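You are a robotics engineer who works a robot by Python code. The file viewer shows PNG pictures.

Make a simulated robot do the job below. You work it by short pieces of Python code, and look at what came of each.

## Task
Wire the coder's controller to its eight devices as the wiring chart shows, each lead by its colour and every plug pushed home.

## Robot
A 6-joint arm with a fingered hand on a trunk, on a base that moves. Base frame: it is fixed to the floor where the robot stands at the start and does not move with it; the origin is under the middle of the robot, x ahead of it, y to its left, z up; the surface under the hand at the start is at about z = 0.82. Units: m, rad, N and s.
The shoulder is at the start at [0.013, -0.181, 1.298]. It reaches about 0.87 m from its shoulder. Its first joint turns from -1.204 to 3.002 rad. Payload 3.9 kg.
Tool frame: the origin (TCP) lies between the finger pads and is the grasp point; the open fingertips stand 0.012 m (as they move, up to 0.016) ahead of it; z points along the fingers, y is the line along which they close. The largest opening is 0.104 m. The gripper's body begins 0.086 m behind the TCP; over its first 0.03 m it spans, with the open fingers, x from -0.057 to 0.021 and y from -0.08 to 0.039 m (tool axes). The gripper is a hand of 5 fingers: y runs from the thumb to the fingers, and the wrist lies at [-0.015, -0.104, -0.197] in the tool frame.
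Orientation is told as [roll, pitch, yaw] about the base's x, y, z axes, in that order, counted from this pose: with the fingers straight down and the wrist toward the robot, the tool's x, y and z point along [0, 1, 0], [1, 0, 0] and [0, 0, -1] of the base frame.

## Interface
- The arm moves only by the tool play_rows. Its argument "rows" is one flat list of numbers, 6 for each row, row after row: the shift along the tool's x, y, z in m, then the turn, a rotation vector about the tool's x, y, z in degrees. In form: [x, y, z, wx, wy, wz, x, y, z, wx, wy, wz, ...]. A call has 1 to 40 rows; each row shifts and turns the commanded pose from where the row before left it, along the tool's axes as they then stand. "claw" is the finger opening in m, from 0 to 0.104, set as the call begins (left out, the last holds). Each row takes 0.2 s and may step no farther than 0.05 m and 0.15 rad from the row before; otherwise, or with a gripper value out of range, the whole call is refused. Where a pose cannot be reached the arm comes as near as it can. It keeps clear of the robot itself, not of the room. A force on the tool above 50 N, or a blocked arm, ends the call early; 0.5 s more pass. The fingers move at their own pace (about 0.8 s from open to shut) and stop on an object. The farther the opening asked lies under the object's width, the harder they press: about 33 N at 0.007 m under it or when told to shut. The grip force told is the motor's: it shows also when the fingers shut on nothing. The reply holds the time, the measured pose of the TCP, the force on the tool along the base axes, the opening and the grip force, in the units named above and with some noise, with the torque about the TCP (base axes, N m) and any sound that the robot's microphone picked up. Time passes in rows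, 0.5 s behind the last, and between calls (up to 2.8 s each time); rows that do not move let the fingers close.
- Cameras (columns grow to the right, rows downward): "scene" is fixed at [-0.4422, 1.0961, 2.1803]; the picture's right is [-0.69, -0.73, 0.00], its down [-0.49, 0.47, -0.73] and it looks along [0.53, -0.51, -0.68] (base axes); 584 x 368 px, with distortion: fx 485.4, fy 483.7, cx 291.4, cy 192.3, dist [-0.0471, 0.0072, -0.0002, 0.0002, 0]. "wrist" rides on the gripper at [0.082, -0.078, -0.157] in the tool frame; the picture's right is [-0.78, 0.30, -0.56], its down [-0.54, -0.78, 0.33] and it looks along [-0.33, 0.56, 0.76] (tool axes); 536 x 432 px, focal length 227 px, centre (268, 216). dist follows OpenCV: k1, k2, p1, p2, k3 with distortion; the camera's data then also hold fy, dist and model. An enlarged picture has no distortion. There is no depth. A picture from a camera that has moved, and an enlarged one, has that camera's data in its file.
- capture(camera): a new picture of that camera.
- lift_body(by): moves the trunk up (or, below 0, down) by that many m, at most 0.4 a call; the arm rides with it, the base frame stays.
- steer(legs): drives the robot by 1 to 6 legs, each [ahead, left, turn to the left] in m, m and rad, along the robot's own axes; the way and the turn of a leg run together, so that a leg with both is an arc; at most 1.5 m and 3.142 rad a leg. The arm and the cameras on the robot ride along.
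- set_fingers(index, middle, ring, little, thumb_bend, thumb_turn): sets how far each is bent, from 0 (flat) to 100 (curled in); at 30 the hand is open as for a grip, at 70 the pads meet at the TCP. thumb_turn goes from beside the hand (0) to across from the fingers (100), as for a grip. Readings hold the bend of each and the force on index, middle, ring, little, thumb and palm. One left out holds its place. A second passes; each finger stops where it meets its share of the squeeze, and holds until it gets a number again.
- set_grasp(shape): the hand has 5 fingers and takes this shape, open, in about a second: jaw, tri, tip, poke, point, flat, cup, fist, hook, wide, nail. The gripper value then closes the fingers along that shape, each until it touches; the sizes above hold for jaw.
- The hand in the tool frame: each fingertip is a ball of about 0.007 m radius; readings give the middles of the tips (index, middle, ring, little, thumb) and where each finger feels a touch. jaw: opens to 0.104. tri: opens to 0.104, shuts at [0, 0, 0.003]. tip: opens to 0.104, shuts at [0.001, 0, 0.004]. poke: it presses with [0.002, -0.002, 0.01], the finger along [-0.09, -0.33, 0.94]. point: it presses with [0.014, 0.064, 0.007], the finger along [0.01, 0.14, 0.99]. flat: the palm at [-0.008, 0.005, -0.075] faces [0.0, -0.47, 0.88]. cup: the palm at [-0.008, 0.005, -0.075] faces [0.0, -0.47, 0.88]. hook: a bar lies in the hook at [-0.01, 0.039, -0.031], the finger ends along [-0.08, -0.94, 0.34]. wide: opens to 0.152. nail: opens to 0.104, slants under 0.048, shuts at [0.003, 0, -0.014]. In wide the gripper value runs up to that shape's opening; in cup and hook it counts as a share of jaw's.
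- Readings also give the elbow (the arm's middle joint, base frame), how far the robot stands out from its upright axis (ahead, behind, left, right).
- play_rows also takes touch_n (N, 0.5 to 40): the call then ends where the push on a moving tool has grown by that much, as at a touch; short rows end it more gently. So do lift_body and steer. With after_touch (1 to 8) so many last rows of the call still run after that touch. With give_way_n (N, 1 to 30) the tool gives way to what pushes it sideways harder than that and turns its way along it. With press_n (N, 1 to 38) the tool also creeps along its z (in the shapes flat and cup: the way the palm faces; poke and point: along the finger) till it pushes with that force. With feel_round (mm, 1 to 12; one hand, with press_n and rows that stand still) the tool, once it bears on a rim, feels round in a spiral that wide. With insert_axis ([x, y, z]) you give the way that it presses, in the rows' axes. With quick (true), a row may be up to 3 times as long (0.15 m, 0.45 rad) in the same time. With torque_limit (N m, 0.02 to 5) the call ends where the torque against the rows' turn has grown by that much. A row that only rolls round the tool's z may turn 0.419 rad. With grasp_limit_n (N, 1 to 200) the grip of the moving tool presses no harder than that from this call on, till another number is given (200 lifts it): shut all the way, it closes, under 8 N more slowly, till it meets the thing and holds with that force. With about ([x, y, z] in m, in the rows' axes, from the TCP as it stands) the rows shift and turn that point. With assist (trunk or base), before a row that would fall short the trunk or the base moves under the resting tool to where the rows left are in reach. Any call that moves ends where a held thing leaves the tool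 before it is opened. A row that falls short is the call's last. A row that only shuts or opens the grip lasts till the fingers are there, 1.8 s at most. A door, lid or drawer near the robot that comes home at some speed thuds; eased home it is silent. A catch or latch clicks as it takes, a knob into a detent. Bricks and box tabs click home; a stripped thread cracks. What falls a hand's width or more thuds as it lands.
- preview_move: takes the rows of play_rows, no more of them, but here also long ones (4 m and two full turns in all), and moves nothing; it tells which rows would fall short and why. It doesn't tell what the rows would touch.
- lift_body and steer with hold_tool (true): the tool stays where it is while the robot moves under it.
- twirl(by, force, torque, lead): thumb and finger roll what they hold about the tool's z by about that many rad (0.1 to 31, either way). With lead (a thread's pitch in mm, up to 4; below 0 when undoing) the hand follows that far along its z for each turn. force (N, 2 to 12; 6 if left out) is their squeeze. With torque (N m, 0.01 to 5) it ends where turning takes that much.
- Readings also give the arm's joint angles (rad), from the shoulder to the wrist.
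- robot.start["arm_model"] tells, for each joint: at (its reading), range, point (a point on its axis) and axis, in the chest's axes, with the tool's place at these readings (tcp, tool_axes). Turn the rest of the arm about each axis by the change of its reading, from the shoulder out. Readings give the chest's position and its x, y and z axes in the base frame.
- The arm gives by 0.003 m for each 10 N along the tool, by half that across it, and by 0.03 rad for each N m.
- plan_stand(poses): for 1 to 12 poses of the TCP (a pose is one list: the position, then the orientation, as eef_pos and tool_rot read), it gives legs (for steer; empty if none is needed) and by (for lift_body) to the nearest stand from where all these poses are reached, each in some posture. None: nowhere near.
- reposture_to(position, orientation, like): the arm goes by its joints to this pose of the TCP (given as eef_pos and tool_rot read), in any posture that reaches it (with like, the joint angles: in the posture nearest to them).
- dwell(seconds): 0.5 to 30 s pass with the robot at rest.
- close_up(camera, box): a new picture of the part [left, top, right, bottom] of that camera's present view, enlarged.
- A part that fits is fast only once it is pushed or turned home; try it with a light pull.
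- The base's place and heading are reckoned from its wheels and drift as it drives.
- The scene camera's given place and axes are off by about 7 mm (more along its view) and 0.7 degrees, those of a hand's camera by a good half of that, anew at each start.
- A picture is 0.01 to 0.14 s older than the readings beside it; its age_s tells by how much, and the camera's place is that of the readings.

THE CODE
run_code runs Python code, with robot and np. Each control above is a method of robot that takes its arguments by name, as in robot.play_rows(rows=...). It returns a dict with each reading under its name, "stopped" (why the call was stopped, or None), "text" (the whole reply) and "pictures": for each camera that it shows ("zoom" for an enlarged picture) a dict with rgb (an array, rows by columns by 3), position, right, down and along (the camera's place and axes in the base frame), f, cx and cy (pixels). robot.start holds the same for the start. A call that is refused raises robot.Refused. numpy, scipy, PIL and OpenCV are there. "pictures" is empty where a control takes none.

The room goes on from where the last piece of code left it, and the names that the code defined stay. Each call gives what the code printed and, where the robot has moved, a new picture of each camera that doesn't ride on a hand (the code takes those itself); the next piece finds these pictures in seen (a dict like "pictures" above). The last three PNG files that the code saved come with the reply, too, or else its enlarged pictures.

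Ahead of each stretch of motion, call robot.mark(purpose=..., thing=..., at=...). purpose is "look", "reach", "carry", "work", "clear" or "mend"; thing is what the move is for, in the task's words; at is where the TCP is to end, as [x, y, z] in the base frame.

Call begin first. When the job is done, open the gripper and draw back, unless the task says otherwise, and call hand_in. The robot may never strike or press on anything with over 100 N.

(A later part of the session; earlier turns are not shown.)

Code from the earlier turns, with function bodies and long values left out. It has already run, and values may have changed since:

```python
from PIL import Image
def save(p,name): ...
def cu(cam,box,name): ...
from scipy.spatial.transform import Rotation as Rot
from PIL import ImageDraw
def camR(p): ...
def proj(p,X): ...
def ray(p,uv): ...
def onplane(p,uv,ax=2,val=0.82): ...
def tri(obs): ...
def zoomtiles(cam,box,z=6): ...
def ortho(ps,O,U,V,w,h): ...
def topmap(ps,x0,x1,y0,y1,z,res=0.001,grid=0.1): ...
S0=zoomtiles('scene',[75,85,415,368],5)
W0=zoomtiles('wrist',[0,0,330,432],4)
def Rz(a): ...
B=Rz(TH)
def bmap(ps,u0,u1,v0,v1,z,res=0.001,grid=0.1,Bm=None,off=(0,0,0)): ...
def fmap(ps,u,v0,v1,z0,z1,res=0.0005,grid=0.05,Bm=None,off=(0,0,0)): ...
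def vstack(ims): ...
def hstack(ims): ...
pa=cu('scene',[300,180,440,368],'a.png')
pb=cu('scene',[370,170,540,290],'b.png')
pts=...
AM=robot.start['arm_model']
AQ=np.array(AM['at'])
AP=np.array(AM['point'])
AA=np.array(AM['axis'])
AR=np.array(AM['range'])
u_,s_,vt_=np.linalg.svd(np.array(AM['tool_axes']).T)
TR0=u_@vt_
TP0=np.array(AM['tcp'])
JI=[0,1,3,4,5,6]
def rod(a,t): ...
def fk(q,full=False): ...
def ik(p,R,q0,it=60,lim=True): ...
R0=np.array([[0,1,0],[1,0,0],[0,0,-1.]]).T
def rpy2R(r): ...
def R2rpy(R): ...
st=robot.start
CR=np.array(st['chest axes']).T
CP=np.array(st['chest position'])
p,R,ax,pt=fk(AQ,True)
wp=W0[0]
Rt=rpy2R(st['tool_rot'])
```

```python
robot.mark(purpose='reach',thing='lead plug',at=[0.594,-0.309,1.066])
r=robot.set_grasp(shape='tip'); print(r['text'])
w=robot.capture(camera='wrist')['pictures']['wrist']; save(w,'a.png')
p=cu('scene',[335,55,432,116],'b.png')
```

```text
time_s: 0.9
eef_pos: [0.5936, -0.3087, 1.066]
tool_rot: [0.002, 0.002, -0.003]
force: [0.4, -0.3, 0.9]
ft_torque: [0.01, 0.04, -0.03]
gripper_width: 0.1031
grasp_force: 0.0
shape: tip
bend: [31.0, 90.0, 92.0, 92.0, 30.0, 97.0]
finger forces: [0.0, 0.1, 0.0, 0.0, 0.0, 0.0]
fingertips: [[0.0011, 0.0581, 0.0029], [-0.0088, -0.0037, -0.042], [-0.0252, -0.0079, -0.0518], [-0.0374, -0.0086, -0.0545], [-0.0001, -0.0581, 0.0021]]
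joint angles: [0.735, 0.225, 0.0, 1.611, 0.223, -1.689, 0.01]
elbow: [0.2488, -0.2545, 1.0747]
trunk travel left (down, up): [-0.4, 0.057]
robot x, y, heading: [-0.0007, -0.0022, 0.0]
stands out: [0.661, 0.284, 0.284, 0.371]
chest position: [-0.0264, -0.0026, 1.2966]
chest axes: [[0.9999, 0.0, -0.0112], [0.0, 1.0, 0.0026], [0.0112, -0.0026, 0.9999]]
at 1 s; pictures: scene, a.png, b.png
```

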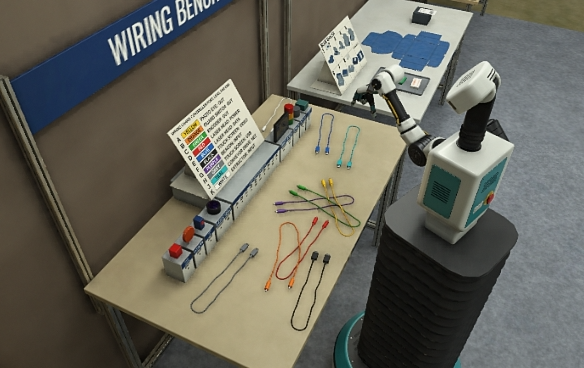

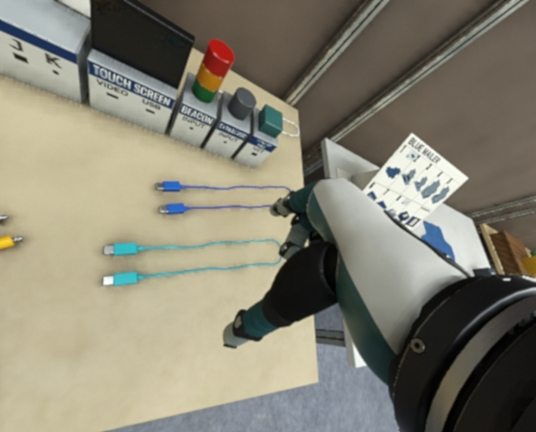

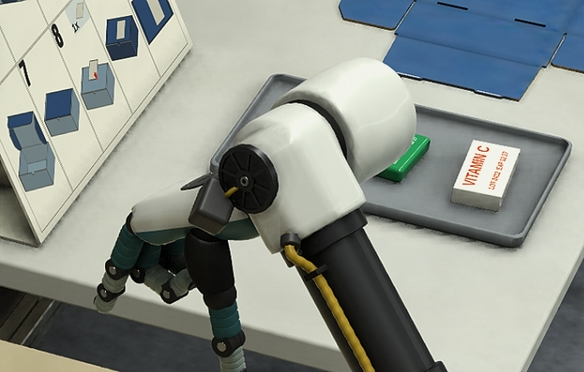

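```python
def toolR(psi,phi,rho=0):
    # bench frame; psi plug heading, phi lean back, rho roll about plug axis (deg)
    psi,phi,rho=np.radians([psi,phi,rho])
    a=np.array([np.cos(psi),np.sin(psi),0]);y=np.array([np.sin(psi),-np.cos(psi),0]);Z=np.array([0,0,1.])
    R=np.array([a*np.cos(phi)+Z*np.sin(phi),y,a*np.sin(phi)-Z*np.cos(phi)]).T
    return rod(a,rho)@R
CR0=CR.copy();CP0=CP-np.array([-0.0007,-0.0022,0])
def chest(stand):
    ub,vb,hd,lift=stand; Rb=Rz(np.radians(hd))
    return Rb@(CP0+[0,0,lift])+[ub,vb,0],Rb@CR0
rng=np.random.default_rng(0)
SEEDS=[AQ,np.array([0.7,0.3,0,1.5,1.0,-1.5,-1.5]),np.array([0.7,0.3,0,1.5,-1.0,-1.5,1.5]),np.array([0.7,0.3,0,1.5,0,-1.5,2.5]),np.array([0.7,0.3,0,1.5,0,-1.5,-2.5]),np.array([0.7,0.3,0,1.5,2.5,1.5,0])]
def solve(stand,p,R,seeds=None):
    cp,cr=chest(stand); out=[]
    for s in (SEEDS if seeds is None else seeds):
        q,e=ik(cr.T@(np.array(p)-cp),cr.T@R,s)
        if e<1e-3 and not any(np.abs(q-o).max()<0.05 for o in out): out.append(q)
    return out
def margin(q): return np.min(np.minimum(q-AR[:,0],AR[:,1]-q)[JI])
def elbow(stand,q):
    cp,cr=chest(stand); return cr@fk(q,True)[3][2]+cp
PORTS=dict(guard=.404,enc=.334,photo=.264,power=.196,data=.144,A=.077,B=.0405,C=.004,D=-.033,E=-.069,F=-.106,G=-.145,H=-.182,J=-.219,K=-.255,video=-.327,usb=-.382,beacon=-.453,extr=-.522,conv=-.59)
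PL=dict(purple=(.615,-.035,30),green=(.595,-.158,-8),yellow=(.505,-.255,-57),red=(.436,-.03,-90),orange=(.44,.3,104),black=(.365,.13,-80),grey=(.61,.21,-90),blue=(.61,-.457,107),teal=(.485,-.407,102),white=(.93,-.48,100))
np.set_printoptions(precision=3,suppress=True,linewidth=170)
def report(stand,phi=22):
    print('STAND',stand)
    for k in ['guard','photo','A','E','K','usb','conv']:
        s=solve(stand,[.715,PORTS[k],.868],toolR(0,phi),SEEDS[:3]); print(k,[(np.round(q[JI],2).tolist(),round(elbow(stand,q)[2],2)) for q in s])
    for k,(u,v,ps) in PL.items():
        s=solve(stand,[u,v,.83],toolR(ps,phi)); print(k,[(np.round(q[JI],2).tolist(),round(elbow(stand,q)[2],2)) for q in s])
report((0,0,-20.3,0))
report((0.04,0.3,15,-0.05))
report((0.04,-0.15,15,-0.05))
print(tri([(robot.start['pictures']['scene'],(289,104.5)),(w,(221,47))])@B)
```

```text
STAND (0, 0, -20.3, 0)
guard []
photo []
A []
E []
K []
usb []
conv []
purple []
green []
yellow []
red []
orange []
black []
grey []
blue []
teal [([0.83, 0.21, 0.68, 0.85, -1.27, -0.73], np.float64(1.1))]
white []
STAND (0.04, 0.3, 15, -0.05)
guard []
photo [([0.89, -0.23, 0.57, -0.89, -1.49, 2.23], np.float64(1.06))]
A [([0.67, 0.08, 1.01, -0.65, -1.48, 1.92], np.float64(1.0))]
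E [([0.62, 0.36, 1.02, -0.39, -1.38, 1.81], np.float64(1.01))]
K [([0.85, 0.63, 0.42, -0.23, -0.93, 1.66], np.float64(1.09))]
usb []
conv []
purple [([0.05, 0.52, 1.67, -0.07, -1.24, 1.55], np.float64(0.96))]
green [([0.15, 0.61, 1.43, -0.13, -1.49, 2.04], np.float64(0.98))]
yellow [([0.26, 0.72, 1.16, 0.04, -1.87, 2.61], np.float64(1.01))]
red []
orange [([-0.14, -0.26, 2.18, 0.12, -1.38, 0.04], np.float64(0.93))]
black []
grey []
blue []
teal []
white []
STAND (0.04, -0.15, 15, -0.05)
guard []
photo []
A []
E []
K [([0.78, -0.13, 0.81, -0.83, -1.5, 2.07], np.float64(1.03))]
usb [([0.66, 0.1, 1.02, -0.63, -1.48, 1.91], np.float64(1.0))]
conv [([0.63, 0.49, 0.92, -0.28, -1.27, 1.77], np.float64(1.03))]
purple []
green [([0.53, -0.4, 1.0, -1.08, -1.66, 2.28], np.float64(1.0)), ([0.49, -0.28, 1.4, 2.12, 1.8, -1.21], np.float64(0.98))]
yellow []
red []
orange []
black []
grey []
blue [([0.16, 0.85, 1.44, 1.3, -1.03, -0.12], np.float64(1.04))]
teal [([-0.62, 1.24, 2.02, 0.9, -0.41, 0.73], np.float64(1.14)), ([-0.95, 1.97, 2.0, 2.41, 0.27, -0.22], np.float64(1.3))]
white []
[ 0.777 -0.448  1.014]
at 1 s; pictures: none, as the robot has not moved
```

```python
def rodb(a,t):
    K=np.array([[0,-a[2],a[1]],[a[2],0,-a[0]],[-a[1],a[0],0]]); return np.eye(3)+np.sin(t)[:,None,None]*K+(1-np.cos(t))[:,None,None]*(K@K)
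def fkb(Q):
    n=len(Q);R=np.tile(np.eye(3),(n,1,1));t=np.zeros((n,3));ax=[];pt=[]
    for i in JI:
        ax.append(R@AA[i]);pt.append(R@AP[i]+t)
        Ri=rodb(AA[i],Q[:,i]-AQ[i]); t=t+np.einsum('nij,nj->ni',R,AP[i]-Ri@AP[i]); R=R@Ri
    return R@TP0+t,R@TR0,np.stack(ax,1),np.stack(pt,1)
def ikb(P,RR,Q0,it=40):
    Q=np.array(Q0,float)*np.ones((len(P),1))
    for k in range(it):
        p,R,ax,pt=fkb(Q)
        e=np.c_[P-p,0.25*Rot.from_matrix(RR@R.transpose(0,2,1)).as_rotvec()]
        J=np.concatenate([np.cross(ax,p[:,None]-pt),0.25*ax],2).transpose(0,2,1)
        dq=np.einsum('nji,nj->ni',J,np.linalg.solve(J@J.transpose(0,2,1)+1e-4*np.eye(6),e[...,None])[...,0])
        dq*=np.minimum(1,0.35/(np.abs(dq).max(1)+1e-9))[:,None]
        Q[:,JI]+=dq; Q=np.clip(Q,AR[:,0],AR[:,1])
    sv=np.linalg.svd(J,compute_uv=False)[:,-1]
    return Q,np.linalg.norm(e,axis=1),pt,sv
def colsup(hd):
    h=np.radians(hd); return 0.09*np.abs(np.cos(h))+0.085*np.abs(np.sin(h))+0.085
def evalst(ST,p,R,seed=None):
    ST=np.array(ST,float);Rb=rodb(np.array([0,0,1.]),np.radians(ST[:,2]))
    cp=np.einsum('nij,nj->ni',Rb,CP0+np.c_[0*ST[:,:2],ST[:,3]])+np.c_[ST[:,:2],0*ST[:,0]]; cr=Rb@CR0
    P=np.einsum('nji,nj->ni',cr,np.array(p)-cp); RR=cr.transpose(0,2,1)@R
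    if seed is None:
        ps=np.arctan2(R[1,0],R[0,0]); seed=np.tile([0.5,0.5,0,1.3,0,-1.4,0.],(len(ST),1)); seed[:,6]=np.clip(np.pi/2-ps+np.radians(ST[:,2])-0.3,-2.8,2.8)
    Q,e,pt,sv=ikb(P,RR,seed)
    W=np.einsum('nij,nkj->nki',cr,pt)+cp[:,None]
    m=np.minimum(Q-AR[:,0],AR[:,1]-Q)[:,JI]; m[:,2]=np.minimum(m[:,2],(Q[:,3]-0.35))
    m=m.min(1); m=np.minimum(m,(W[:,2,2]-0.92)*4); m=np.minimum(m,(sv-0.02)*10)
    # elbow away from the column
    ec=pt[:,2]+CP0; dcol=np.maximum(np.hypot(np.maximum(np.abs(ec[:,0])-0.09,0),np.maximum(np.abs(ec[:,1])-0.085,0))-0.085,ec[:,2]-1.05)
    m=np.minimum(m,(dcol-0.08)*5)
    m[e>1e-3]=-1
    return m,Q,W
import itertools,time
ST=np.array([(0.275-0.025-colsup(h)-du,v,h,l) for h in range(-45,76,15) for v in np.arange(-0.5,0.76,0.05) for l in (0.05,-0.02,-0.09,-0.16) for du in (0,0.08,0.16)])
t0=time.time();M={}
for k,(u,v,ps) in PL.items():
    m,Q,W=evalst(ST,[u,v,.83],toolR(ps,22)); M[k]=m; i=np.argsort(-m)[:3]
    print(k,(m>0.1).sum(),[(ST[j].round(2).tolist(),m[j].round(2),Q[j,JI].round(2).tolist()) for j in i[:2]])
print(time.time()-t0)
for k,v in PORTS.items():
    m,Q,W=evalst(ST,[.715,v,.868],toolR(0,22)); m2,_,_=evalst(ST,[.62,v,.89],toolR(0,22)); M[k]=np.minimum(m,m2)
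LEADS=dict(yellow=('A','photo'),orange=('B','guard'),green=('C','enc'),red=('D','power'),blue=('E','data'),black=('F','video'),purple=('G','beacon'),grey=('H','usb'),teal=('J','conv'),white=('K','extr'))
for k,(a,b) in LEADS.items():
    for nm,m in [(a,np.minimum(M[k],M[a])),(b,np.minimum(M[k],M[b])),('all',np.minimum(np.minimum(M[k],M[a]),M[b]))]:
        j=np.argmax(m); print(k,nm,ST[j].round(2),m[j].round(2))
```

```text
purple 350 [([-0.04, 0.2, 45.0, 0.05], np.float64(0.75), [-0.33, 0.77, 1.42, -0.02, -1.04, 2.25]), ([0.04, 0.3, 30.0, 0.05], np.float64(0.74), [-0.35, 0.72, 1.52, -0.08, -0.95, 2.08])]
green 249 [([-0.04, 0.25, 30.0, 0.05], np.float64(0.57), [0.17, 0.62, 0.97, -0.13, -1.23, 2.28]), ([0.04, 0.2, 30.0, 0.05], np.float64(0.55), [-0.14, 0.59, 1.43, -0.13, -1.45, 2.43])]
yellow 61 [([0.08, 0.35, 0.0, -0.02], np.float64(0.38), [0.6, 0.45, 0.74, -0.34, -1.58, 2.43]), ([0.08, 0.4, 0.0, -0.09], np.float64(0.35), [0.69, 0.56, 0.76, -0.31, -1.63, 2.3])]
red 0 [([0.08, 0.55, 0.0, -0.02], np.float64(0.1), [0.62, 0.47, 0.72, -0.16, -1.91, 2.87]), ([0.08, 0.65, 0.0, -0.16], np.float64(0.1), [0.94, 0.66, 0.51, -0.28, -1.91, 2.6])]
orange 247 [([-0.1, 0.1, 75.0, 0.05], np.float64(0.63), [-0.49, 0.68, 1.71, -0.09, -0.71, 1.74]), ([0.08, 0.6, 0.0, 0.05], np.float64(0.63), [-0.22, 0.64, 1.77, 1.11, -0.91, -0.18])]
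black 16 [([0.06, 0.75, -15.0, -0.02], np.float64(0.28), [0.7, 0.29, 0.68, -0.43, -1.73, 2.61]), ([-0.0, 0.75, 0.0, -0.02], np.float64(0.23), [0.65, 0.51, 0.63, -0.22, -1.74, 2.7])]
grey 0 [([0.04, -0.5, -45.0, 0.05], np.float64(-1.0), [-0.62, -0.4, 0.03, -2.63, -2.01, 2.85]), ([-0.04, -0.5, -45.0, 0.05], np.float64(-1.0), [-0.47, -0.4, 0.03, -2.62, -2.01, 2.71])]
blue 200 [([0.04, -0.45, 45.0, 0.05], np.float64(0.57), [-0.28, 0.64, 1.68, 0.52, -0.64, 0.75]), ([0.04, -0.35, 30.0, 0.05], np.float64(0.57), [-0.09, 0.59, 1.59, 0.81, -0.77, 0.27])]
teal 220 [([0.08, -0.05, 0.0, 0.05], np.float64(0.61), [-0.03, 0.67, 1.52, 1.23, -0.96, -0.31]), ([0.06, -0.2, 15.0, 0.05], np.float64(0.58), [-0.34, 0.6, 1.86, 0.81, -0.75, 0.23])]
white 0 [([0.06, -0.5, 75.0, -0.09], np.float64(-0.03), [-0.2, 1.32, 0.66, 1.92, -0.56, 0.11]), ([0.06, -0.45, 75.0, -0.09], np.float64(-0.14), [-0.08, 1.31, 0.43, 2.06, -0.68, -0.19])]
19.72038984298706
yellow A [ 0.04  0.35 30.    0.05] 0.2
yellow photo [-0.04  0.35 30.   -0.09] 0.09
yellow all [-0.04  0.35 30.   -0.09] 0.09
orange B [ 0.04  0.4  30.    0.05] 0.42
orange guard [ 0.06  0.75 15.    0.05] 0.18
orange all [ 0.04  0.25 45.   -0.02] -0.07
green C [ 0.04  0.35 30.    0.05] 0.49
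green enc [ 0.04  0.45 45.    0.05] 0.17
green all [-0.04  0.4  30.   -0.09] 0.09
red D [  0.04  -0.5  -45.     0.05] -1.0
red power [ 0.06  0.6  15.   -0.02] 0.09
red all [  0.04  -0.5  -45.     0.05] -1.0
blue E [ 0.05 -0.1  60.    0.05] 0.01
blue data [ 0.04  0.05 30.   -0.09] -0.12
blue all [ 0.04  0.05 30.   -0.09] -0.12
black F [  0.04  -0.5  -45.     0.05] -1.0
black video [  0.04  -0.5  -45.     0.05] -1.0
black all [  0.04  -0.5  -45.     0.05] -1.0
purple G [ 0.04  0.25 30.    0.05] 0.52
purple beacon [-0.12 -0.2  45.   -0.16] 0.1
purple all [-0.04 -0.15 30.   -0.16] -0.04
grey H [  0.04  -0.5  -45.     0.05] -1.0
grey usb [  0.04  -0.5  -45.     0.05] -1.0
grey all [  0.04  -0.5  -45.     0.05] -1.0
teal J [-0.02  0.1  15.   -0.09] 0.13
teal conv [ 0.04 -0.25 30.    0.05] 0.47
teal all [ 0.04 -0.05 30.    0.05] -0.16
white K [  0.04  -0.5  -45.     0.05] -1.0
white extr [  0.04  -0.5  -45.     0.05] -1.0
white all [  0.04  -0.5  -45.     0.05] -1.0
at 1 s; pictures: none, as the robot has not moved
```

```python
def toolRr(psi,phi,rho=0): return toolR(psi+180,-phi,-rho)
def evalst2(ST,p,R):
    best=None
    for q4 in (0,1.3):
        ps=np.arctan2(R[1,1],R[0,1])  # heading of tool y
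        seed=np.tile([0.3,0.6,0,1.4,q4,-1.2,0.],(len(ST),1)); seed[:,6]=np.clip((-ps+np.radians(np.array(ST)[:,2])-q4*0.7+np.pi)%(2*np.pi)-np.pi,-2.8,2.8)
        m,Q,W=evalst(ST,p,R,seed)
        if best is None: best=[m,Q,W]
        else:
            k=m>best[0]; best[0][k]=m[k];best[1][k]=Q[k];best[2][k]=W[k]
    return best
MR={}
for k,(u,v,ps) in PL.items():
    m,Q,W=evalst2(ST,[u,v,.83],toolRr(ps,42)); MR[k]=m; i=np.argsort(-m)[:3]
    print(k,(m>0.1).sum(),[(ST[j].round(2).tolist(),m[j].round(2),Q[j,JI].round(2).tolist()) for j in i[:2]])
for k,v in PORTS.items():
    m,Q,W=evalst2(ST,[.715,v,.868],toolRr(0,42)); MR[k]=m
    j=np.argmax(m); print(k,(m>0.1).sum(),ST[j],m[j].round(2),Q[j,JI].round(2))
for k,(a,b) in LEADS.items():
    for nm,m in [(a,np.minimum(MR[k],MR[a])),(b,np.minimum(MR[k],MR[b])),('all',np.minimum(np.minimum(MR[k],MR[a]),MR[b]))]:
        j=np.argmax(m); print(k,nm,ST[j].round(2),m[j].round(2))
pw=cu('wrist',[200,160,380,360],'a.png')
ps_=cu('scene',[345,80,395,115],'b.png')
```

```text
purple 326 [([0.04, 0.05, 30.0, 0.05], np.float64(0.57), [0.01, 0.67, 1.45, 1.54, -1.0, -2.21]), ([0.04, 0.1, 30.0, -0.02], np.float64(0.54), [-0.16, 0.98, 1.62, 1.82, -0.88, -2.16])]
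green 293 [([-0.02, 0.15, 15.0, -0.02], np.float64(0.48), [0.13, 0.75, 1.42, 1.35, -0.82, -1.77]), ([0.08, 0.2, 0.0, 0.05], np.float64(0.48), [0.21, 0.53, 1.28, 1.34, -0.97, -2.11])]
yellow 252 [([-0.11, -0.15, 60.0, 0.05], np.float64(0.6), [-0.55, 0.7, 1.59, -0.43, -0.99, 0.88]), ([-0.1, -0.3, 75.0, 0.05], np.float64(0.6), [-0.46, 0.61, 1.6, -0.41, -1.24, 0.91])]
red 243 [([-0.12, 0.4, 30.0, 0.05], np.float64(0.72), [-0.31, 0.71, 1.33, -0.34, -0.9, 0.76]), ([-0.12, 0.45, 30.0, 0.05], np.float64(0.67), [-0.36, 0.8, 1.24, -0.29, -0.78, 0.83])]
orange 144 [([0.05, 0.15, 60.0, -0.02], np.float64(0.54), [-0.17, 0.85, 1.83, 1.76, -1.45, -2.46]), ([0.06, -0.0, 75.0, 0.05], np.float64(0.51), [-0.01, 0.63, 1.51, 1.57, -1.38, -2.5])]
black 153 [([-0.12, 0.5, 30.0, 0.05], np.float64(0.58), [-0.57, 0.66, 1.64, -0.5, -0.93, 0.82]), ([-0.02, 0.55, 15.0, 0.05], np.float64(0.54), [-0.56, 0.57, 1.69, -0.59, -0.77, 0.63])]
grey 320 [([0.04, 0.65, 30.0, 0.05], np.float64(0.72), [-0.26, 0.72, 1.27, -0.33, -0.86, 0.73]), ([0.04, 0.5, 45.0, 0.05], np.float64(0.68), [-0.43, 0.68, 1.52, -0.33, -1.22, 0.94])]
blue 2 [([0.05, -0.5, 60.0, -0.09], np.float64(0.15), [0.04, 1.15, 1.27, 2.04, -1.81, -2.85]), ([0.05, -0.5, 60.0, -0.16], np.float64(0.14), [-0.08, 1.39, 1.38, 2.31, -1.72, -2.82])]
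teal 37 [([0.04, -0.4, 45.0, -0.09], np.float64(0.38), [-0.12, 1.11, 1.8, 2.03, -1.61, -2.62]), ([0.05, -0.5, 60.0, -0.02], np.float64(0.34), [-0.3, 1.08, 1.73, 2.01, -1.33, -2.66])]
white 0 [([0.04, -0.5, -45.0, 0.05], np.float64(-1.0), [0.97, -0.4, 0.38, 0.04, -2.01, 3.0]), ([-0.04, -0.5, -45.0, 0.05], np.float64(-1.0), [1.01, -0.4, 0.38, 0.03, -2.01, 3.0])]
guard 331 [ 0.046  0.25  60.     0.05 ] 0.53 [-0.07  0.59  1.51  0.32 -0.53 -0.64]
enc 332 [ 0.046  0.2   60.    -0.02 ] 0.53 [-0.22  0.82  1.74  0.33 -0.6  -0.38]
photo 338 [ 0.046  0.1   60.     0.05 ] 0.54 [-0.04  0.57  1.5   0.32 -0.55 -0.67]
power 328 [ 0.06 -0.1  75.    0.05] 0.52 [-0.02  0.6   1.38  0.05 -0.55 -0.27]
data 327 [ 0.06 -0.15 75.    0.05] 0.51 [-0.03  0.6   1.38  0.05 -0.55 -0.26]
A 332 [ 0.06 -0.2  75.   -0.02] 0.51 [-0.18  0.81  1.65  0.12 -0.69 -0.09]
B 332 [ 0.041 -0.    45.     0.05 ] 0.51 [ 0.02  0.55  1.52  0.67 -0.61 -1.13]
C 337 [ 0.046 -0.15  60.     0.05 ] 0.53 [-0.07  0.59  1.51  0.32 -0.53 -0.64]
D 330 [ 0.046 -0.2   60.     0.05 ] 0.53 [-0.03  0.56  1.49  0.32 -0.55 -0.67]
E 324 [ 0.046 -0.2   60.    -0.02 ] 0.51 [-0.23  0.84  1.74  0.33 -0.59 -0.37]
F 312 [ 0.06 -0.4  75.    0.05] 0.51 [-0.03  0.6   1.38  0.05 -0.55 -0.26]
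G 311 [ 0.046 -0.3   60.     0.05 ] 0.53 [-0.07  0.59  1.51  0.32 -0.53 -0.65]
H 296 [ 0.046 -0.35  60.     0.05 ] 0.52 [-0.03  0.56  1.49  0.32 -0.55 -0.67]
J 279 [ 0.046 -0.35  60.    -0.02 ] 0.51 [-0.23  0.84  1.74  0.33 -0.59 -0.37]
K 262 [ 0.046 -0.4   60.     0.05 ] 0.51 [-0.1   0.62  1.53  0.33 -0.51 -0.62]
video 237 [ 0.056 -0.05  15.    -0.02 ] 0.51 [ 0.36  0.69  1.29  1.34 -1.05 -1.89]
usb 215 [ 0.056 -0.1   15.    -0.02 ] 0.52 [ 0.36  0.7   1.28  1.36 -1.05 -1.9 ]
beacon 185 [ 0.041 -0.45  45.    -0.02 ] 0.5 [-0.16  0.84  1.75  0.72 -0.59 -0.85]
extr 149 [-0.035 -0.4   30.    -0.02 ] 0.51 [ 0.43  0.64  1.2   1.14 -0.9  -1.69]
conv 130 [ 0.056 -0.3   15.    -0.02 ] 0.53 [ 0.37  0.71  1.26  1.38 -1.05 -1.92]
yellow A [-0.02 -0.3  75.   -0.02] 0.45
yellow photo [-0.    0.4   0.   -0.09] 0.3
yellow all [ 0.06 -0.25 75.   -0.02] 0.24
orange B [ 0.06 -0.2  75.   -0.02] 0.3
orange guard [-0.02 -0.   75.   -0.02] 0.5
orange all [ 0.05 -0.05 60.   -0.02] 0.15
green C [ 0.08  0.3   0.   -0.02] 0.43
green enc [-0.02  0.25 15.   -0.02] 0.22
green all [-0.04  0.25 30.   -0.02] 0.22
red D [ 0.04  0.3  30.   -0.02] 0.28
red power [-0.04  0.3  30.   -0.02] 0.45
red all [ 0.04  0.3  30.   -0.02] 0.28
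blue E [ 0.05 -0.5  60.   -0.09] 0.15
blue data [ 0.05 -0.3  60.   -0.02] 0.07
blue all [ 0.05 -0.3  60.   -0.02] 0.07
black F [-0.11 -0.25 60.   -0.16] 0.15
black video [-0.11 -0.2  60.   -0.02] 0.02
black all [-0.11 -0.2  60.   -0.02] 0.02
purple G [ 0.06 -0.4  75.    0.05] 0.44
purple beacon [-0.04 -0.4  45.   -0.09] 0.27
purple all [-0.04 -0.4  45.   -0.09] 0.27
grey H [-0.04  0.1  30.   -0.16] 0.14
grey usb [ 0.04  0.05 30.   -0.09] -0.05
grey all [ 0.04  0.05 30.   -0.09] -0.05
teal J [ 0.05 -0.5  60.   -0.02] 0.27
teal conv [ 0.04 -0.5  45.    0.05] 0.14
teal all [-0.04 -0.35 45.   -0.02] 0.05
white K [  0.04  -0.5  -45.     0.05] -1.0
white extr [  0.04  -0.5  -45.     0.05] -1.0
white all [  0.04  -0.5  -45.     0.05] -1.0
at 1 s; pictures: a.png, b.png
```

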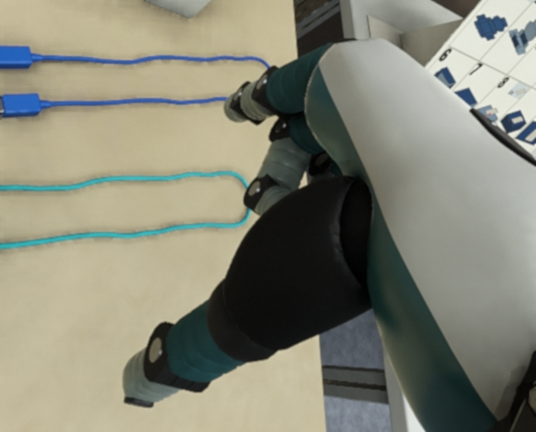

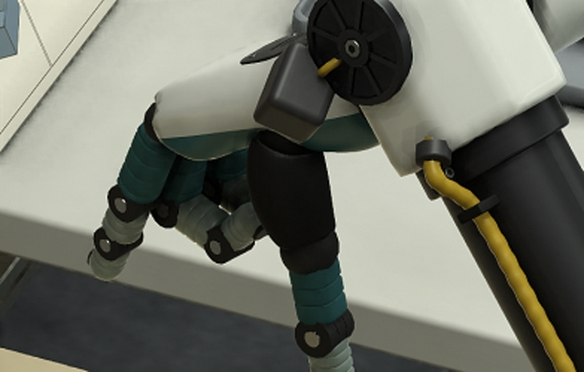

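```python
def ranges(hd,lift,dus=(0,),thr=0.15):
    vs=np.arange(-0.55,0.9,0.025)
    for du in dus:
        ub=0.275-0.025-colsup(hd)-du
        S=np.array([(ub,v,hd,lift) for v in vs]); print('--- hd',hd,'lift',lift,'ub',round(ub,3))
        def rg(m): 
            k=vs[m>thr]; return (round(k.min(),2),round(k.max(),2)) if len(k) else None
        o={}
        for ph in (22,28):
            o['insF%d'%ph]=rg(np.minimum(evalst2(S,[.715,0,.868],toolR(0,ph))[0],evalst2(S,[.62,0,.90],toolR(0,ph))[0]))
        o['insR']=rg(np.minimum(evalst2(S,[.715,0,.868],toolRr(0,42))[0],evalst2(S,[.62,0,.90],toolRr(0,42))[0]))
        for k,(u,v,ps) in PL.items():
            if k not in('grey','white','red','black'): o[k]=rg(evalst2(S,[u,v,.83],toolR(ps,24))[0])
            if k in('grey','yellow','red','black'): o[k+'R']=rg(evalst2(S,[u,v,.83],toolRr(ps,42))[0])
        print({k:(None if v is None else tuple(float(x) for x in v)) for k,v in o.items()})
for hd in (15,30,45):
    for l in (0,-0.06): ranges(hd,l,dus=(0,0.08))
```

```text
--- hd 15 lift 0 ub 0.056
{'insF22': (0.33, 0.53), 'insF28': (0.33, 0.55), 'insR': (0.13, 0.38), 'purple': (0.25, 0.58), 'green': (0.2, 0.5), 'yellow': (0.25, 0.38), 'yellowR': (0.05, 0.15), 'redR': (0.33, 0.5), 'orange': (0.43, 0.55), 'blackR': (0.48, 0.55), 'greyR': (0.58, 0.88), 'blue': (-0.35, -0.05), 'teal': (-0.27, 0.1)}
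--- hd 15 lift 0 ub -0.024
{'insF22': None, 'insF28': None, 'insR': (0.1, 0.2), 'purple': (0.25, 0.5), 'green': (0.18, 0.4), 'yellow': (0.13, 0.25), 'yellowR': (0.05, 0.25), 'redR': (0.33, 0.65), 'orange': (0.43, 0.8), 'blackR': (0.48, 0.63), 'greyR': (0.58, 0.75), 'blue': (-0.37, -0.17), 'teal': (-0.27, 0.05)}
--- hd 15 lift -0.06 ub 0.056
{'insF22': (0.38, 0.58), 'insF28': (0.38, 0.6), 'insR': (0.15, 0.28), 'purple': (0.33, 0.63), 'green': (0.28, 0.53), 'yellow': (0.33, 0.43), 'yellowR': (0.05, 0.08), 'redR': (0.35, 0.38), 'orange': (0.43, 0.48), 'blackR': (0.45, 0.5), 'greyR': (0.65, 0.9), 'blue': (-0.3, -0.02), 'teal': (-0.25, -0.2)}
--- hd 15 lift -0.06 ub -0.024
{'insF22': None, 'insF28': (0.3, 0.4), 'insR': (0.13, 0.28), 'purple': (0.3, 0.55), 'green': (0.18, 0.45), 'yellow': (0.25, 0.33), 'yellowR': (0.08, 0.18), 'redR': (0.38, 0.48), 'orange': (0.45, 0.55), 'blackR': (0.48, 0.53), 'greyR': (0.6, 0.83), 'blue': (-0.37, -0.1), 'teal': (-0.25, 0.08)}
--- hd 30 lift 0 ub 0.045
{'insF22': (0.2, 0.38), 'insF28': (0.2, 0.38), 'insR': (0.0, 0.15), 'purple': (0.15, 0.38), 'green': (0.08, 0.5), 'yellow': None, 'yellowR': (-0.05, 0.08), 'redR': (0.25, 0.38), 'orange': (0.35, 0.43), 'blackR': (0.43, 0.45), 'greyR': (0.45, 0.85), 'blue': (-0.45, -0.05), 'teal': (-0.37, -0.27)}
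--- hd 30 lift 0 ub -0.035
{'insF22': (0.18, 0.35), 'insF28': (0.2, 0.4), 'insR': (0.0, 0.23), 'purple': (0.13, 0.5), 'green': (0.08, 0.43), 'yellow': (0.23, 0.3), 'yellowR': (-0.05, 0.1), 'redR': (0.25, 0.4), 'orange': (0.33, 0.45), 'blackR': (0.4, 0.5), 'greyR': (0.45, 0.8), 'blue': (-0.48, -0.15), 'teal': (-0.4, -0.22)}
--- hd 30 lift -0.06 ub 0.045
{'insF22': None, 'insF28': (0.3, 0.3), 'insR': (0.05, 0.1), 'purple': (0.18, 0.25), 'green': (0.15, 0.23), 'yellow': None, 'yellowR': (-0.05, 0.0), 'redR': (0.25, 0.3), 'orange': (0.38, 0.38), 'blackR': (0.4, 0.43), 'greyR': (0.53, 0.63), 'blue': (-0.4, -0.3), 'teal': (-0.35, -0.32)}
--- hd 30 lift -0.06 ub -0.035
{'insF22': (0.15, 0.43), 'insF28': (0.2, 0.4), 'insR': (0.03, 0.18), 'purple': (0.2, 0.38), 'green': (0.13, 0.45), 'yellow': (0.28, 0.33), 'yellowR': (-0.02, 0.03), 'redR': (0.28, 0.3), 'orange': (0.35, 0.4), 'blackR': (0.4, 0.43), 'greyR': (0.53, 0.83), 'blue': (-0.45, -0.1), 'teal': (-0.35, -0.3)}
--- hd 45 lift 0 ub 0.041
{'insF22': None, 'insF28': (0.2, 0.2), 'insR': (-0.1, 0.0), 'purple': (0.03, 0.18), 'green': (0.05, 0.08), 'yellow': None, 'yellowR': (-0.12, -0.02), 'redR': (0.2, 0.28), 'orange': (0.28, 0.33), 'blackR': (0.38, 0.38), 'greyR': (0.35, 0.55), 'blue': (-0.55, -0.4), 'teal': (-0.45, -0.37)}
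--- hd 45 lift 0 ub -0.039
{'insF22': (0.03, 0.25), 'insF28': (0.05, 0.25), 'insR': (-0.15, 0.03), 'purple': (0.0, 0.25), 'green': (-0.27, 0.43), 'yellow': None, 'yellowR': (-0.15, 0.0), 'redR': (0.15, 0.28), 'orange': (0.23, 0.33), 'blackR': (0.35, 0.4), 'greyR': (0.3, 0.78), 'blue': (-0.55, -0.35), 'teal': (-0.5, -0.35)}
--- hd 45 lift -0.06 ub 0.041
{'insF22': None, 'insF28': None, 'insR': (-0.07, -0.05), 'purple': (0.08, 0.1), 'green': None, 'yellow': None, 'yellowR': (-0.12, -0.07), 'redR': (0.18, 0.23), 'orange': None, 'blackR': (0.35, 0.35), 'greyR': (0.4, 0.45), 'blue': (-0.52, -0.45), 'teal': (-0.45, -0.42)}
--- hd 45 lift -0.06 ub -0.039
{'insF22': None, 'insF28': None, 'insR': (-0.1, 0.0), 'purple': (-0.3, 0.15), 'green': (-0.3, 0.1), 'yellow': None, 'yellowR': (-0.12, -0.1), 'redR': (0.18, 0.2), 'orange': (0.25, 0.28), 'blackR': (0.33, 0.38), 'greyR': (0.08, 0.5), 'blue': (-0.55, -0.4), 'teal': (-0.45, -0.42)}
at 1 s; pictures: none, as the robot has not moved
```

```python
def evalst(ST,p,R,seed=None,parts=False):
    ST=np.array(ST,float);Rb=rodb(np.array([0,0,1.]),np.radians(ST[:,2]))
    cp=np.einsum('nij,nj->ni',Rb,CP0+np.c_[0*ST[:,:2],ST[:,3]])+np.c_[ST[:,:2],0*ST[:,0]]; cr=Rb@CR0
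    P=np.einsum('nji,nj->ni',cr,np.array(p)-cp); RR=cr.transpose(0,2,1)@R
    Q,e,pt,sv=ikb(P,RR,seed)
    W=np.einsum('nij,nkj->nki',cr,pt)+cp[:,None]
    m=np.minimum(Q-AR[:,0],AR[:,1]-Q)[:,JI]; m[:,2]=np.minimum(m[:,2],(Q[:,3]-0.35))
    ec=pt[:,2]+CP0; dcol=np.hypot(np.maximum(np.hypot(np.maximum(np.abs(ec[:,0])-0.09,0),np.maximum(np.abs(ec[:,1])-0.085,0))-0.085,0),np.maximum(ec[:,2]-1.05,0))
    al=np.c_[m,(W[:,2,2]-0.885)*5,(sv-0.015)*10,(dcol-0.06)*5]
    m=al.min(1); m[e>1e-3]=-1
    if parts: return al,Q,W
    return m,Q,W
for hd in (15,30,45):
    ranges(hd,0.05,dus=(0,0.07),thr=0.17)
S=np.array([(0.045,v,30,0.05) for v in np.arange(0.1,0.7,0.05)])
al,Q,W=evalst(S,[.715,0,.868],toolR(0,24),np.array([0.3,0.6,0,1.4,0,-1.2,2.]),True)
print(np.c_[S[:,1],al]);print(Q[:,JI])
```

```text
--- hd 15 lift 0.05 ub 0.056
{'insF22': (0.33, 0.45), 'insF28': (0.33, 0.48), 'insR': (0.1, 0.33), 'purple': (0.25, 0.55), 'green': (0.2, 0.45), 'yellow': (0.18, 0.35), 'yellowR': (0.05, 0.43), 'redR': (0.33, 0.6), 'orange': (0.43, 0.8), 'blackR': (0.48, 0.85), 'greyR': (0.58, 0.8), 'blue': (-0.35, -0.1), 'teal': (-0.27, 0.08)}
--- hd 15 lift 0.05 ub -0.014
{'insF22': None, 'insF28': None, 'insR': (0.1, 0.13), 'purple': (0.25, 0.48), 'green': (0.18, 0.35), 'yellow': (0.13, 0.2), 'yellowR': (0.03, 0.23), 'redR': (0.33, 0.63), 'orange': (0.43, 0.78), 'blackR': (0.48, 0.7), 'greyR': (0.55, 0.7), 'blue': (-0.4, -0.2), 'teal': (-0.3, 0.03)}
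--- hd 30 lift 0.05 ub 0.045
{'insF22': (0.2, 0.5), 'insF28': (0.2, 0.53), 'insR': (0.0, 0.18), 'purple': (0.15, 0.5), 'green': (0.08, 0.48), 'yellow': None, 'yellowR': (-0.05, 0.18), 'redR': (0.28, 0.45), 'orange': (0.35, 0.48), 'blackR': (0.4, 0.48), 'greyR': (0.45, 0.83), 'blue': (-0.48, -0.07), 'teal': (-0.37, 0.05)}
--- hd 30 lift 0.05 ub -0.025
{'insF22': None, 'insF28': (0.2, 0.33), 'insR': (-0.02, 0.23), 'purple': (0.13, 0.48), 'green': (0.05, 0.38), 'yellow': (0.25, 0.25), 'yellowR': (-0.05, 0.13), 'redR': (0.25, 0.6), 'orange': (0.33, 0.75), 'blackR': (0.4, 0.55), 'greyR': (0.43, 0.75), 'blue': (-0.5, -0.17), 'teal': (-0.4, 0.03)}
--- hd 45 lift 0.05 ub 0.041
{'insF22': (0.18, 0.25), 'insF28': (0.08, 0.23), 'insR': (-0.1, 0.05), 'purple': (0.03, 0.28), 'green': (-0.05, 0.48), 'yellow': (0.1, 0.23), 'yellowR': (-0.12, 0.0), 'redR': (0.2, 0.3), 'orange': (0.3, 0.38), 'blackR': (0.38, 0.4), 'greyR': (0.33, 0.8), 'blue': (-0.55, -0.35), 'teal': (-0.45, -0.32)}
--- hd 45 lift 0.05 ub -0.029
{'insF22': (0.08, 0.33), 'insF28': (0.05, 0.3), 'insR': (-0.15, 0.08), 'purple': (0.0, 0.43), 'green': (-0.22, 0.4), 'yellow': None, 'yellowR': (-0.15, 0.05), 'redR': (0.15, 0.35), 'orange': (0.25, 0.38), 'blackR': (0.35, 0.43), 'greyR': (0.3, 0.75), 'blue': (-0.55, -0.17), 'teal': (-0.5, -0.32)}
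[[ 0.1    1.69   0.513  0.527  2.197  0.584  0.714  0.966  0.677  0.153]
 [ 0.15   1.615  0.601  0.626  2.282  0.589  0.765  0.918  0.755  0.202]
 [ 0.2    1.548  0.695  0.693  2.376  0.606  0.797  0.9    0.793  0.291]
 [ 0.25   1.488  0.793  0.73   2.474  0.637  0.816  0.91   0.797  0.406]
 [ 0.3    1.433  0.891  0.738  2.574  0.684  0.827  0.944  0.771  0.533]
 [ 0.35   1.387  0.984  0.715  2.67   0.75   0.835  0.998  0.718  0.659]
 [ 0.4    1.356  1.069  0.657  2.758  0.837  0.851  1.065  0.64   0.77 ]
 [ 0.45   1.351  1.138  0.554  2.831  0.946  0.885  1.136  0.529  0.859]
 [ 0.5    1.399  1.187  0.38   2.843  1.085  0.953  1.21   0.36   0.925]
 [ 0.55   1.658  1.203 -0.071  2.827  1.355  1.094  1.37  -0.072  0.998]
 [ 0.6    1.546  1.241  0.035  2.698  1.332  1.232  1.494  0.018  1.075]
 [ 0.65   1.505  1.267  0.035  2.565  1.347  1.354  1.497  0.05   1.093]]
[[ 0.538  0.111  0.877 -0.665 -1.423  2.288]
 [ 0.463  0.199  0.976 -0.58  -1.418  2.237]
 [ 0.396  0.293  1.043 -0.487 -1.401  2.205]
 [ 0.336  0.391  1.08  -0.388 -1.37   2.186]
 [ 0.281  0.489  1.088 -0.288 -1.323  2.175]
 [ 0.235  0.583  1.065 -0.192 -1.257  2.167]
 [ 0.204  0.667  1.007 -0.104 -1.17   2.151]
 [ 0.199  0.737  0.904 -0.031 -1.061  2.117]
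 [ 0.247  0.786  0.73   0.019 -0.922  2.049]
 [ 0.506  0.802  0.279 -0.035 -0.652  1.908]
 [ 0.394  0.839  0.385  0.165 -0.675  1.77 ]
 [ 0.353  0.866  0.385  0.297 -0.66   1.648]]
at 1 s; pictures: none, as the robot has not moved
```

```python
def drawl(p,segs,name=None,col=(255,0,0)):
    im=Image.fromarray(p['rgb']).copy(); d=ImageDraw.Draw(im)
    for a,b in segs:
        q=proj(p,np.array([a,b])); d.line(q.ravel().tolist(),fill=col)
    return im
pa=cu('scene',[355,150,430,255],'a.png')
segs=[(B@[u,v,0],B@[u,v,0.79]) for u,v in [(0.30,-0.72),(0.35,-0.72)]]
pb=cu('scene',[80,270,200,368],'b.png')
segs2=[(B@[u,v,0],B@[u,v,0.79]) for u,v in [(0.96,0.59),(1.01,0.59)]]
hstack([drawl(pa,segs),drawl(pb,segs2)]).resize((2*1168,2*372)).save('c.png')
```

```text
at 1 s; pictures: a.png, b.png
```

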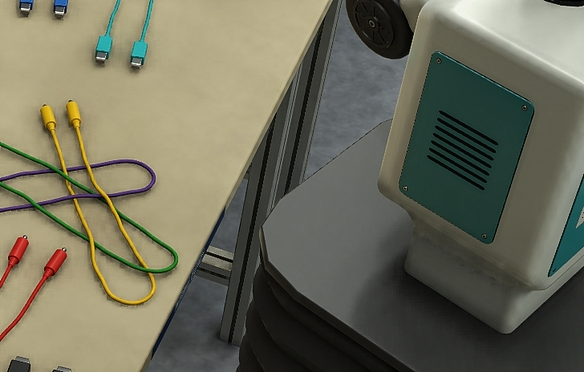

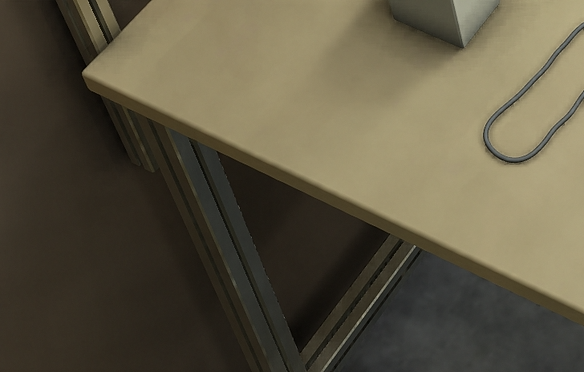

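```python
for q in [(219,339),(233,345),(243,336)]: print(B.T@onplane(pa,q,2,0))
def onb(p,uv,ax,val):
    d=B.T@ray(p,uv); o=B.T@p['position']; return o+d*(val-o[ax])/d[ax]
for q in [(140,115),(165,128),(215,150),(250,368),(305,368)]: print(q,[onb(pb,q,1,v) for v in (0.58,0.54)])
print([onb(pa,q,1,-0.70) for q in [(219,339),(233,345),(298,90),(275,250)]])
Image.fromarray(np.clip(pa['rgb'].astype(float)*1.8,0,255).astype(np.uint8)).resize((1168,744)).save('a.png')
```

```text
[ 0.371 -0.724  0.   ]
[ 0.346 -0.722  0.   ]
[ 0.337 -0.748  0.   ]
(140, 115) [array([1.04 , 0.58 , 0.707]), array([1.111, 0.54 , 0.609])]
(165, 128) [array([1.009, 0.58 , 0.705]), array([1.078, 0.54 , 0.607])]
(215, 150) [array([0.945, 0.58 , 0.71 ]), array([1.01 , 0.54 , 0.612])]
(250, 368) [array([1.056, 0.58 , 0.185]), array([1.129, 0.54 , 0.052])]
(305, 368) [array([0.952, 0.58 , 0.275]), array([1.017, 0.54 , 0.149])]
[array([ 0.366, -0.7  ,  0.028]), array([ 0.342, -0.7  ,  0.025]), array([ 0.315, -0.7  ,  0.592]), array([ 0.304, -0.7  ,  0.269])]
at 1 s; pictures: a.png
```

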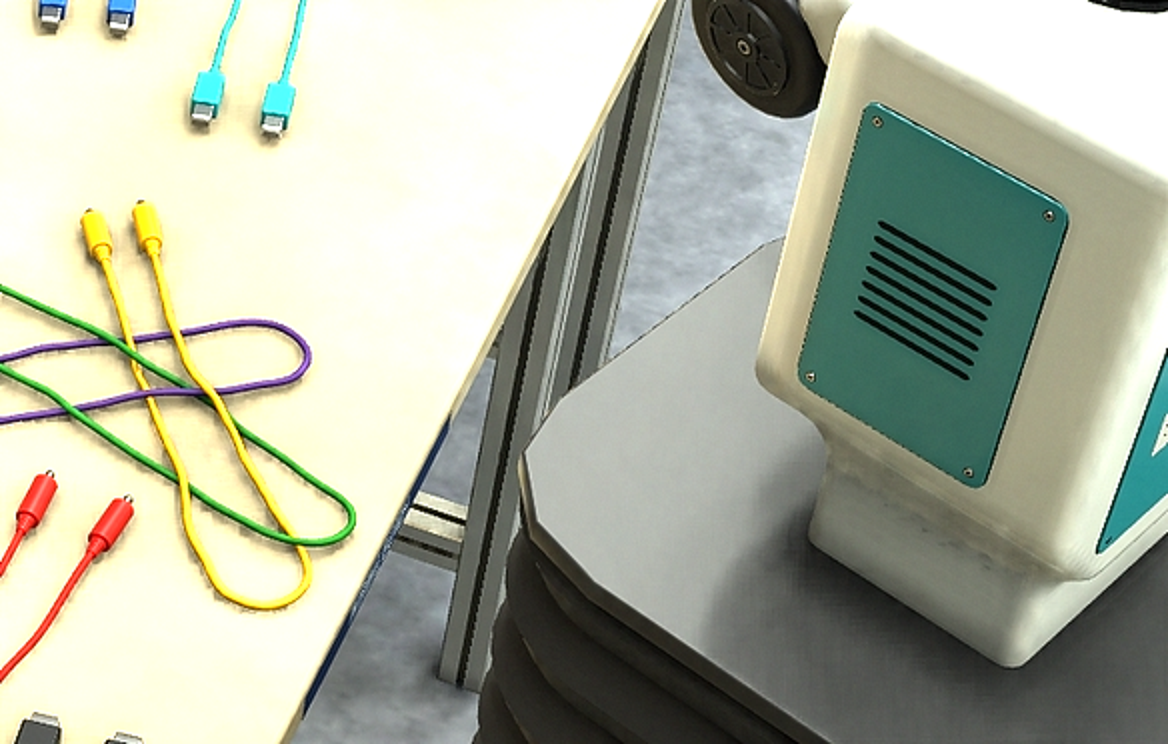

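```python
pa=cu('scene',[315,192,365,240],'a.png')
Image.fromarray(pa['rgb']).resize((1460,930),Image.LANCZOS).save('a.png')
pb=cu('scene',[262,232,322,295],'b.png')
Image.fromarray(pb['rgb']).resize((1168,744),Image.LANCZOS).save('b.png')
```

```text
at 1 s; pictures: a.png, b.png
```

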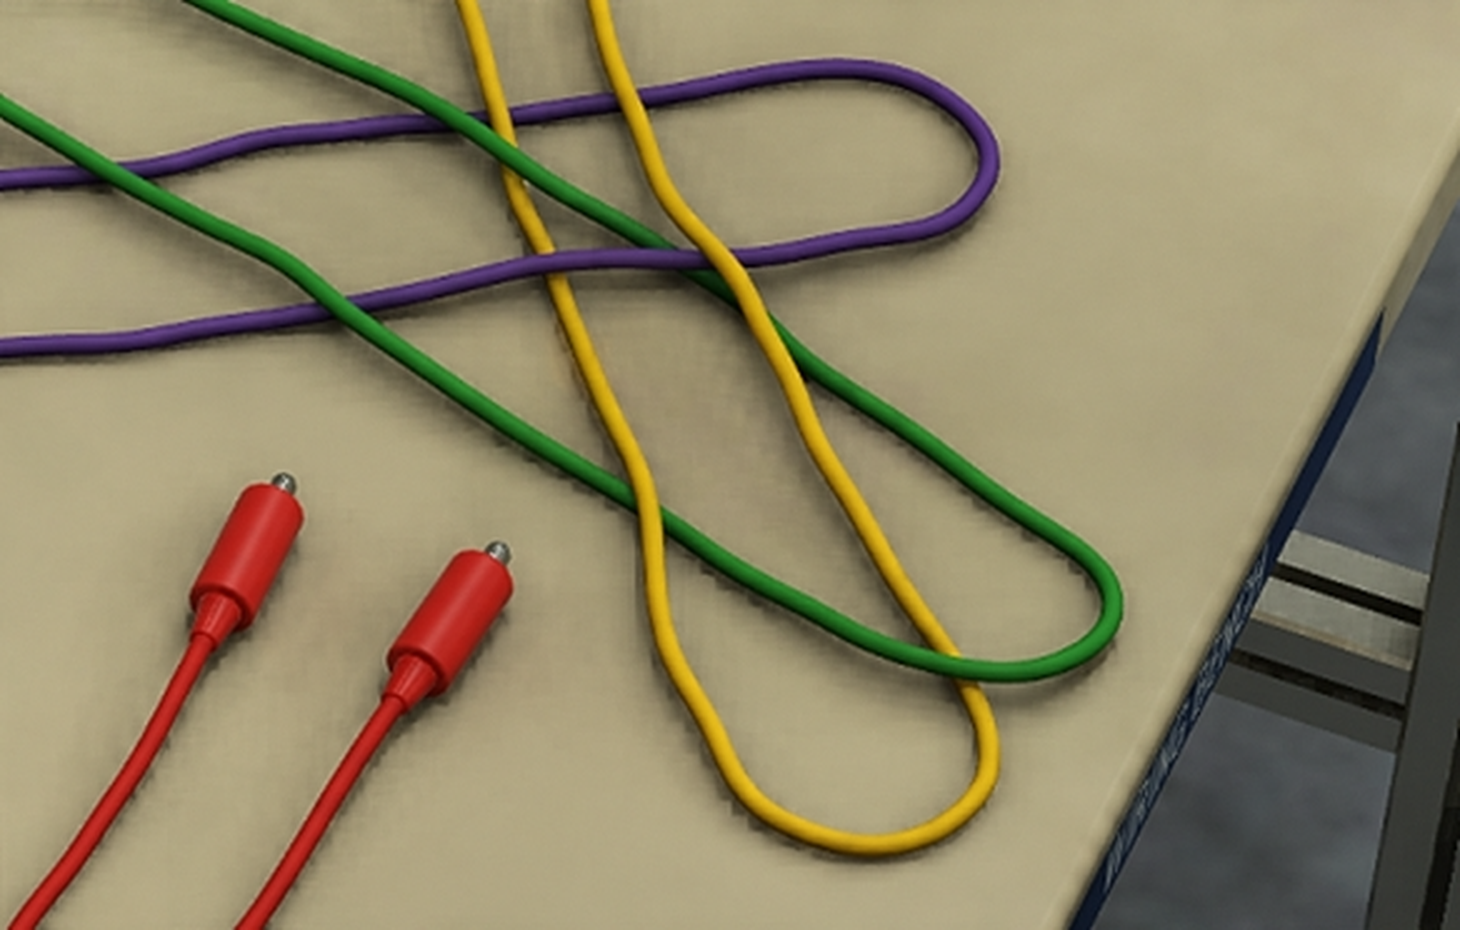

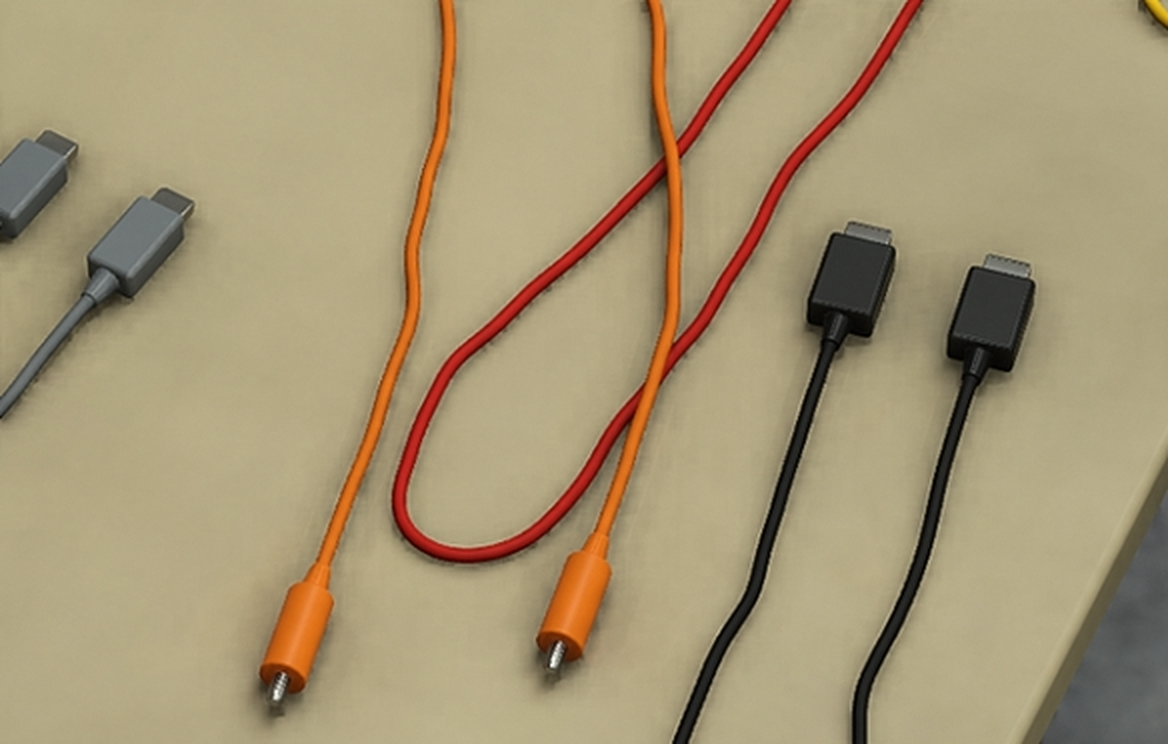

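```python
def umax(v,h):
    u=0.275-0.025-colsup(h)
    for lo,hi in ((0.54,0.595),(-0.75,-0.695)):
        d=max(lo-v,v-hi,0)
        if d<0.302: u=min(u,0.30-np.sqrt(0.302**2-d*d))
    return u
def cands(hs=range(0,61,5),vs=np.arange(-0.55,0.9,0.025),dus=(0,0.03,0.06,0.1,0.14),lifts=(0.05,)):
    return np.array([(umax(v,h)-du,v,h,l) for h in hs for v in vs for du in dus for l in lifts])
def beststand(poses,S,top=5):
    ms=np.array([evalst2(S,p,R)[0] for p,R in poses]); m=ms.min(0)
    for j in np.argsort(-m)[:top]: print(S[j].round(3),ms[:,j].round(2))
    return ms
def ins(k,phi=24,rev=False): 
    R=toolRr(0,42) if rev else toolR(0,phi)
    return [([.718,PORTS[k],.868],R),([.62,PORTS[k],.89],R)]
S=cands(hs=range(5,41,5),vs=np.arange(0.1,0.55,0.025))
ms=beststand([([.6,-.136,.83],toolR(-8,24)),([.49,-.266,.83],toolR(-57,24)),([.49,-.266,.9],toolR(-57,24)),([.6,-.016,.83],toolR(30,24))]+ins('C')+ins('A'),S)
```

```text
[ 0.018  0.325 25.     0.05 ] [0.71 0.26 0.16 0.7  0.4  0.51 0.39 0.24]
[ 0.051  0.35  20.     0.05 ] [0.72 0.3  0.22 0.67 0.44 0.46 0.29 0.16]
[ 0.047  0.375 25.     0.05 ] [0.65 0.18 0.14 0.77 0.58 0.57 0.42 0.44]
[ 0.018  0.3   25.     0.05 ] [0.7  0.21 0.11 0.63 0.41 0.42 0.36 0.15]
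[-0.015  0.3   30.     0.05 ] [0.65 0.19 0.11 0.74 0.21 0.54 0.2  0.32]
at 1 s; pictures: none, as the robot has not moved
```

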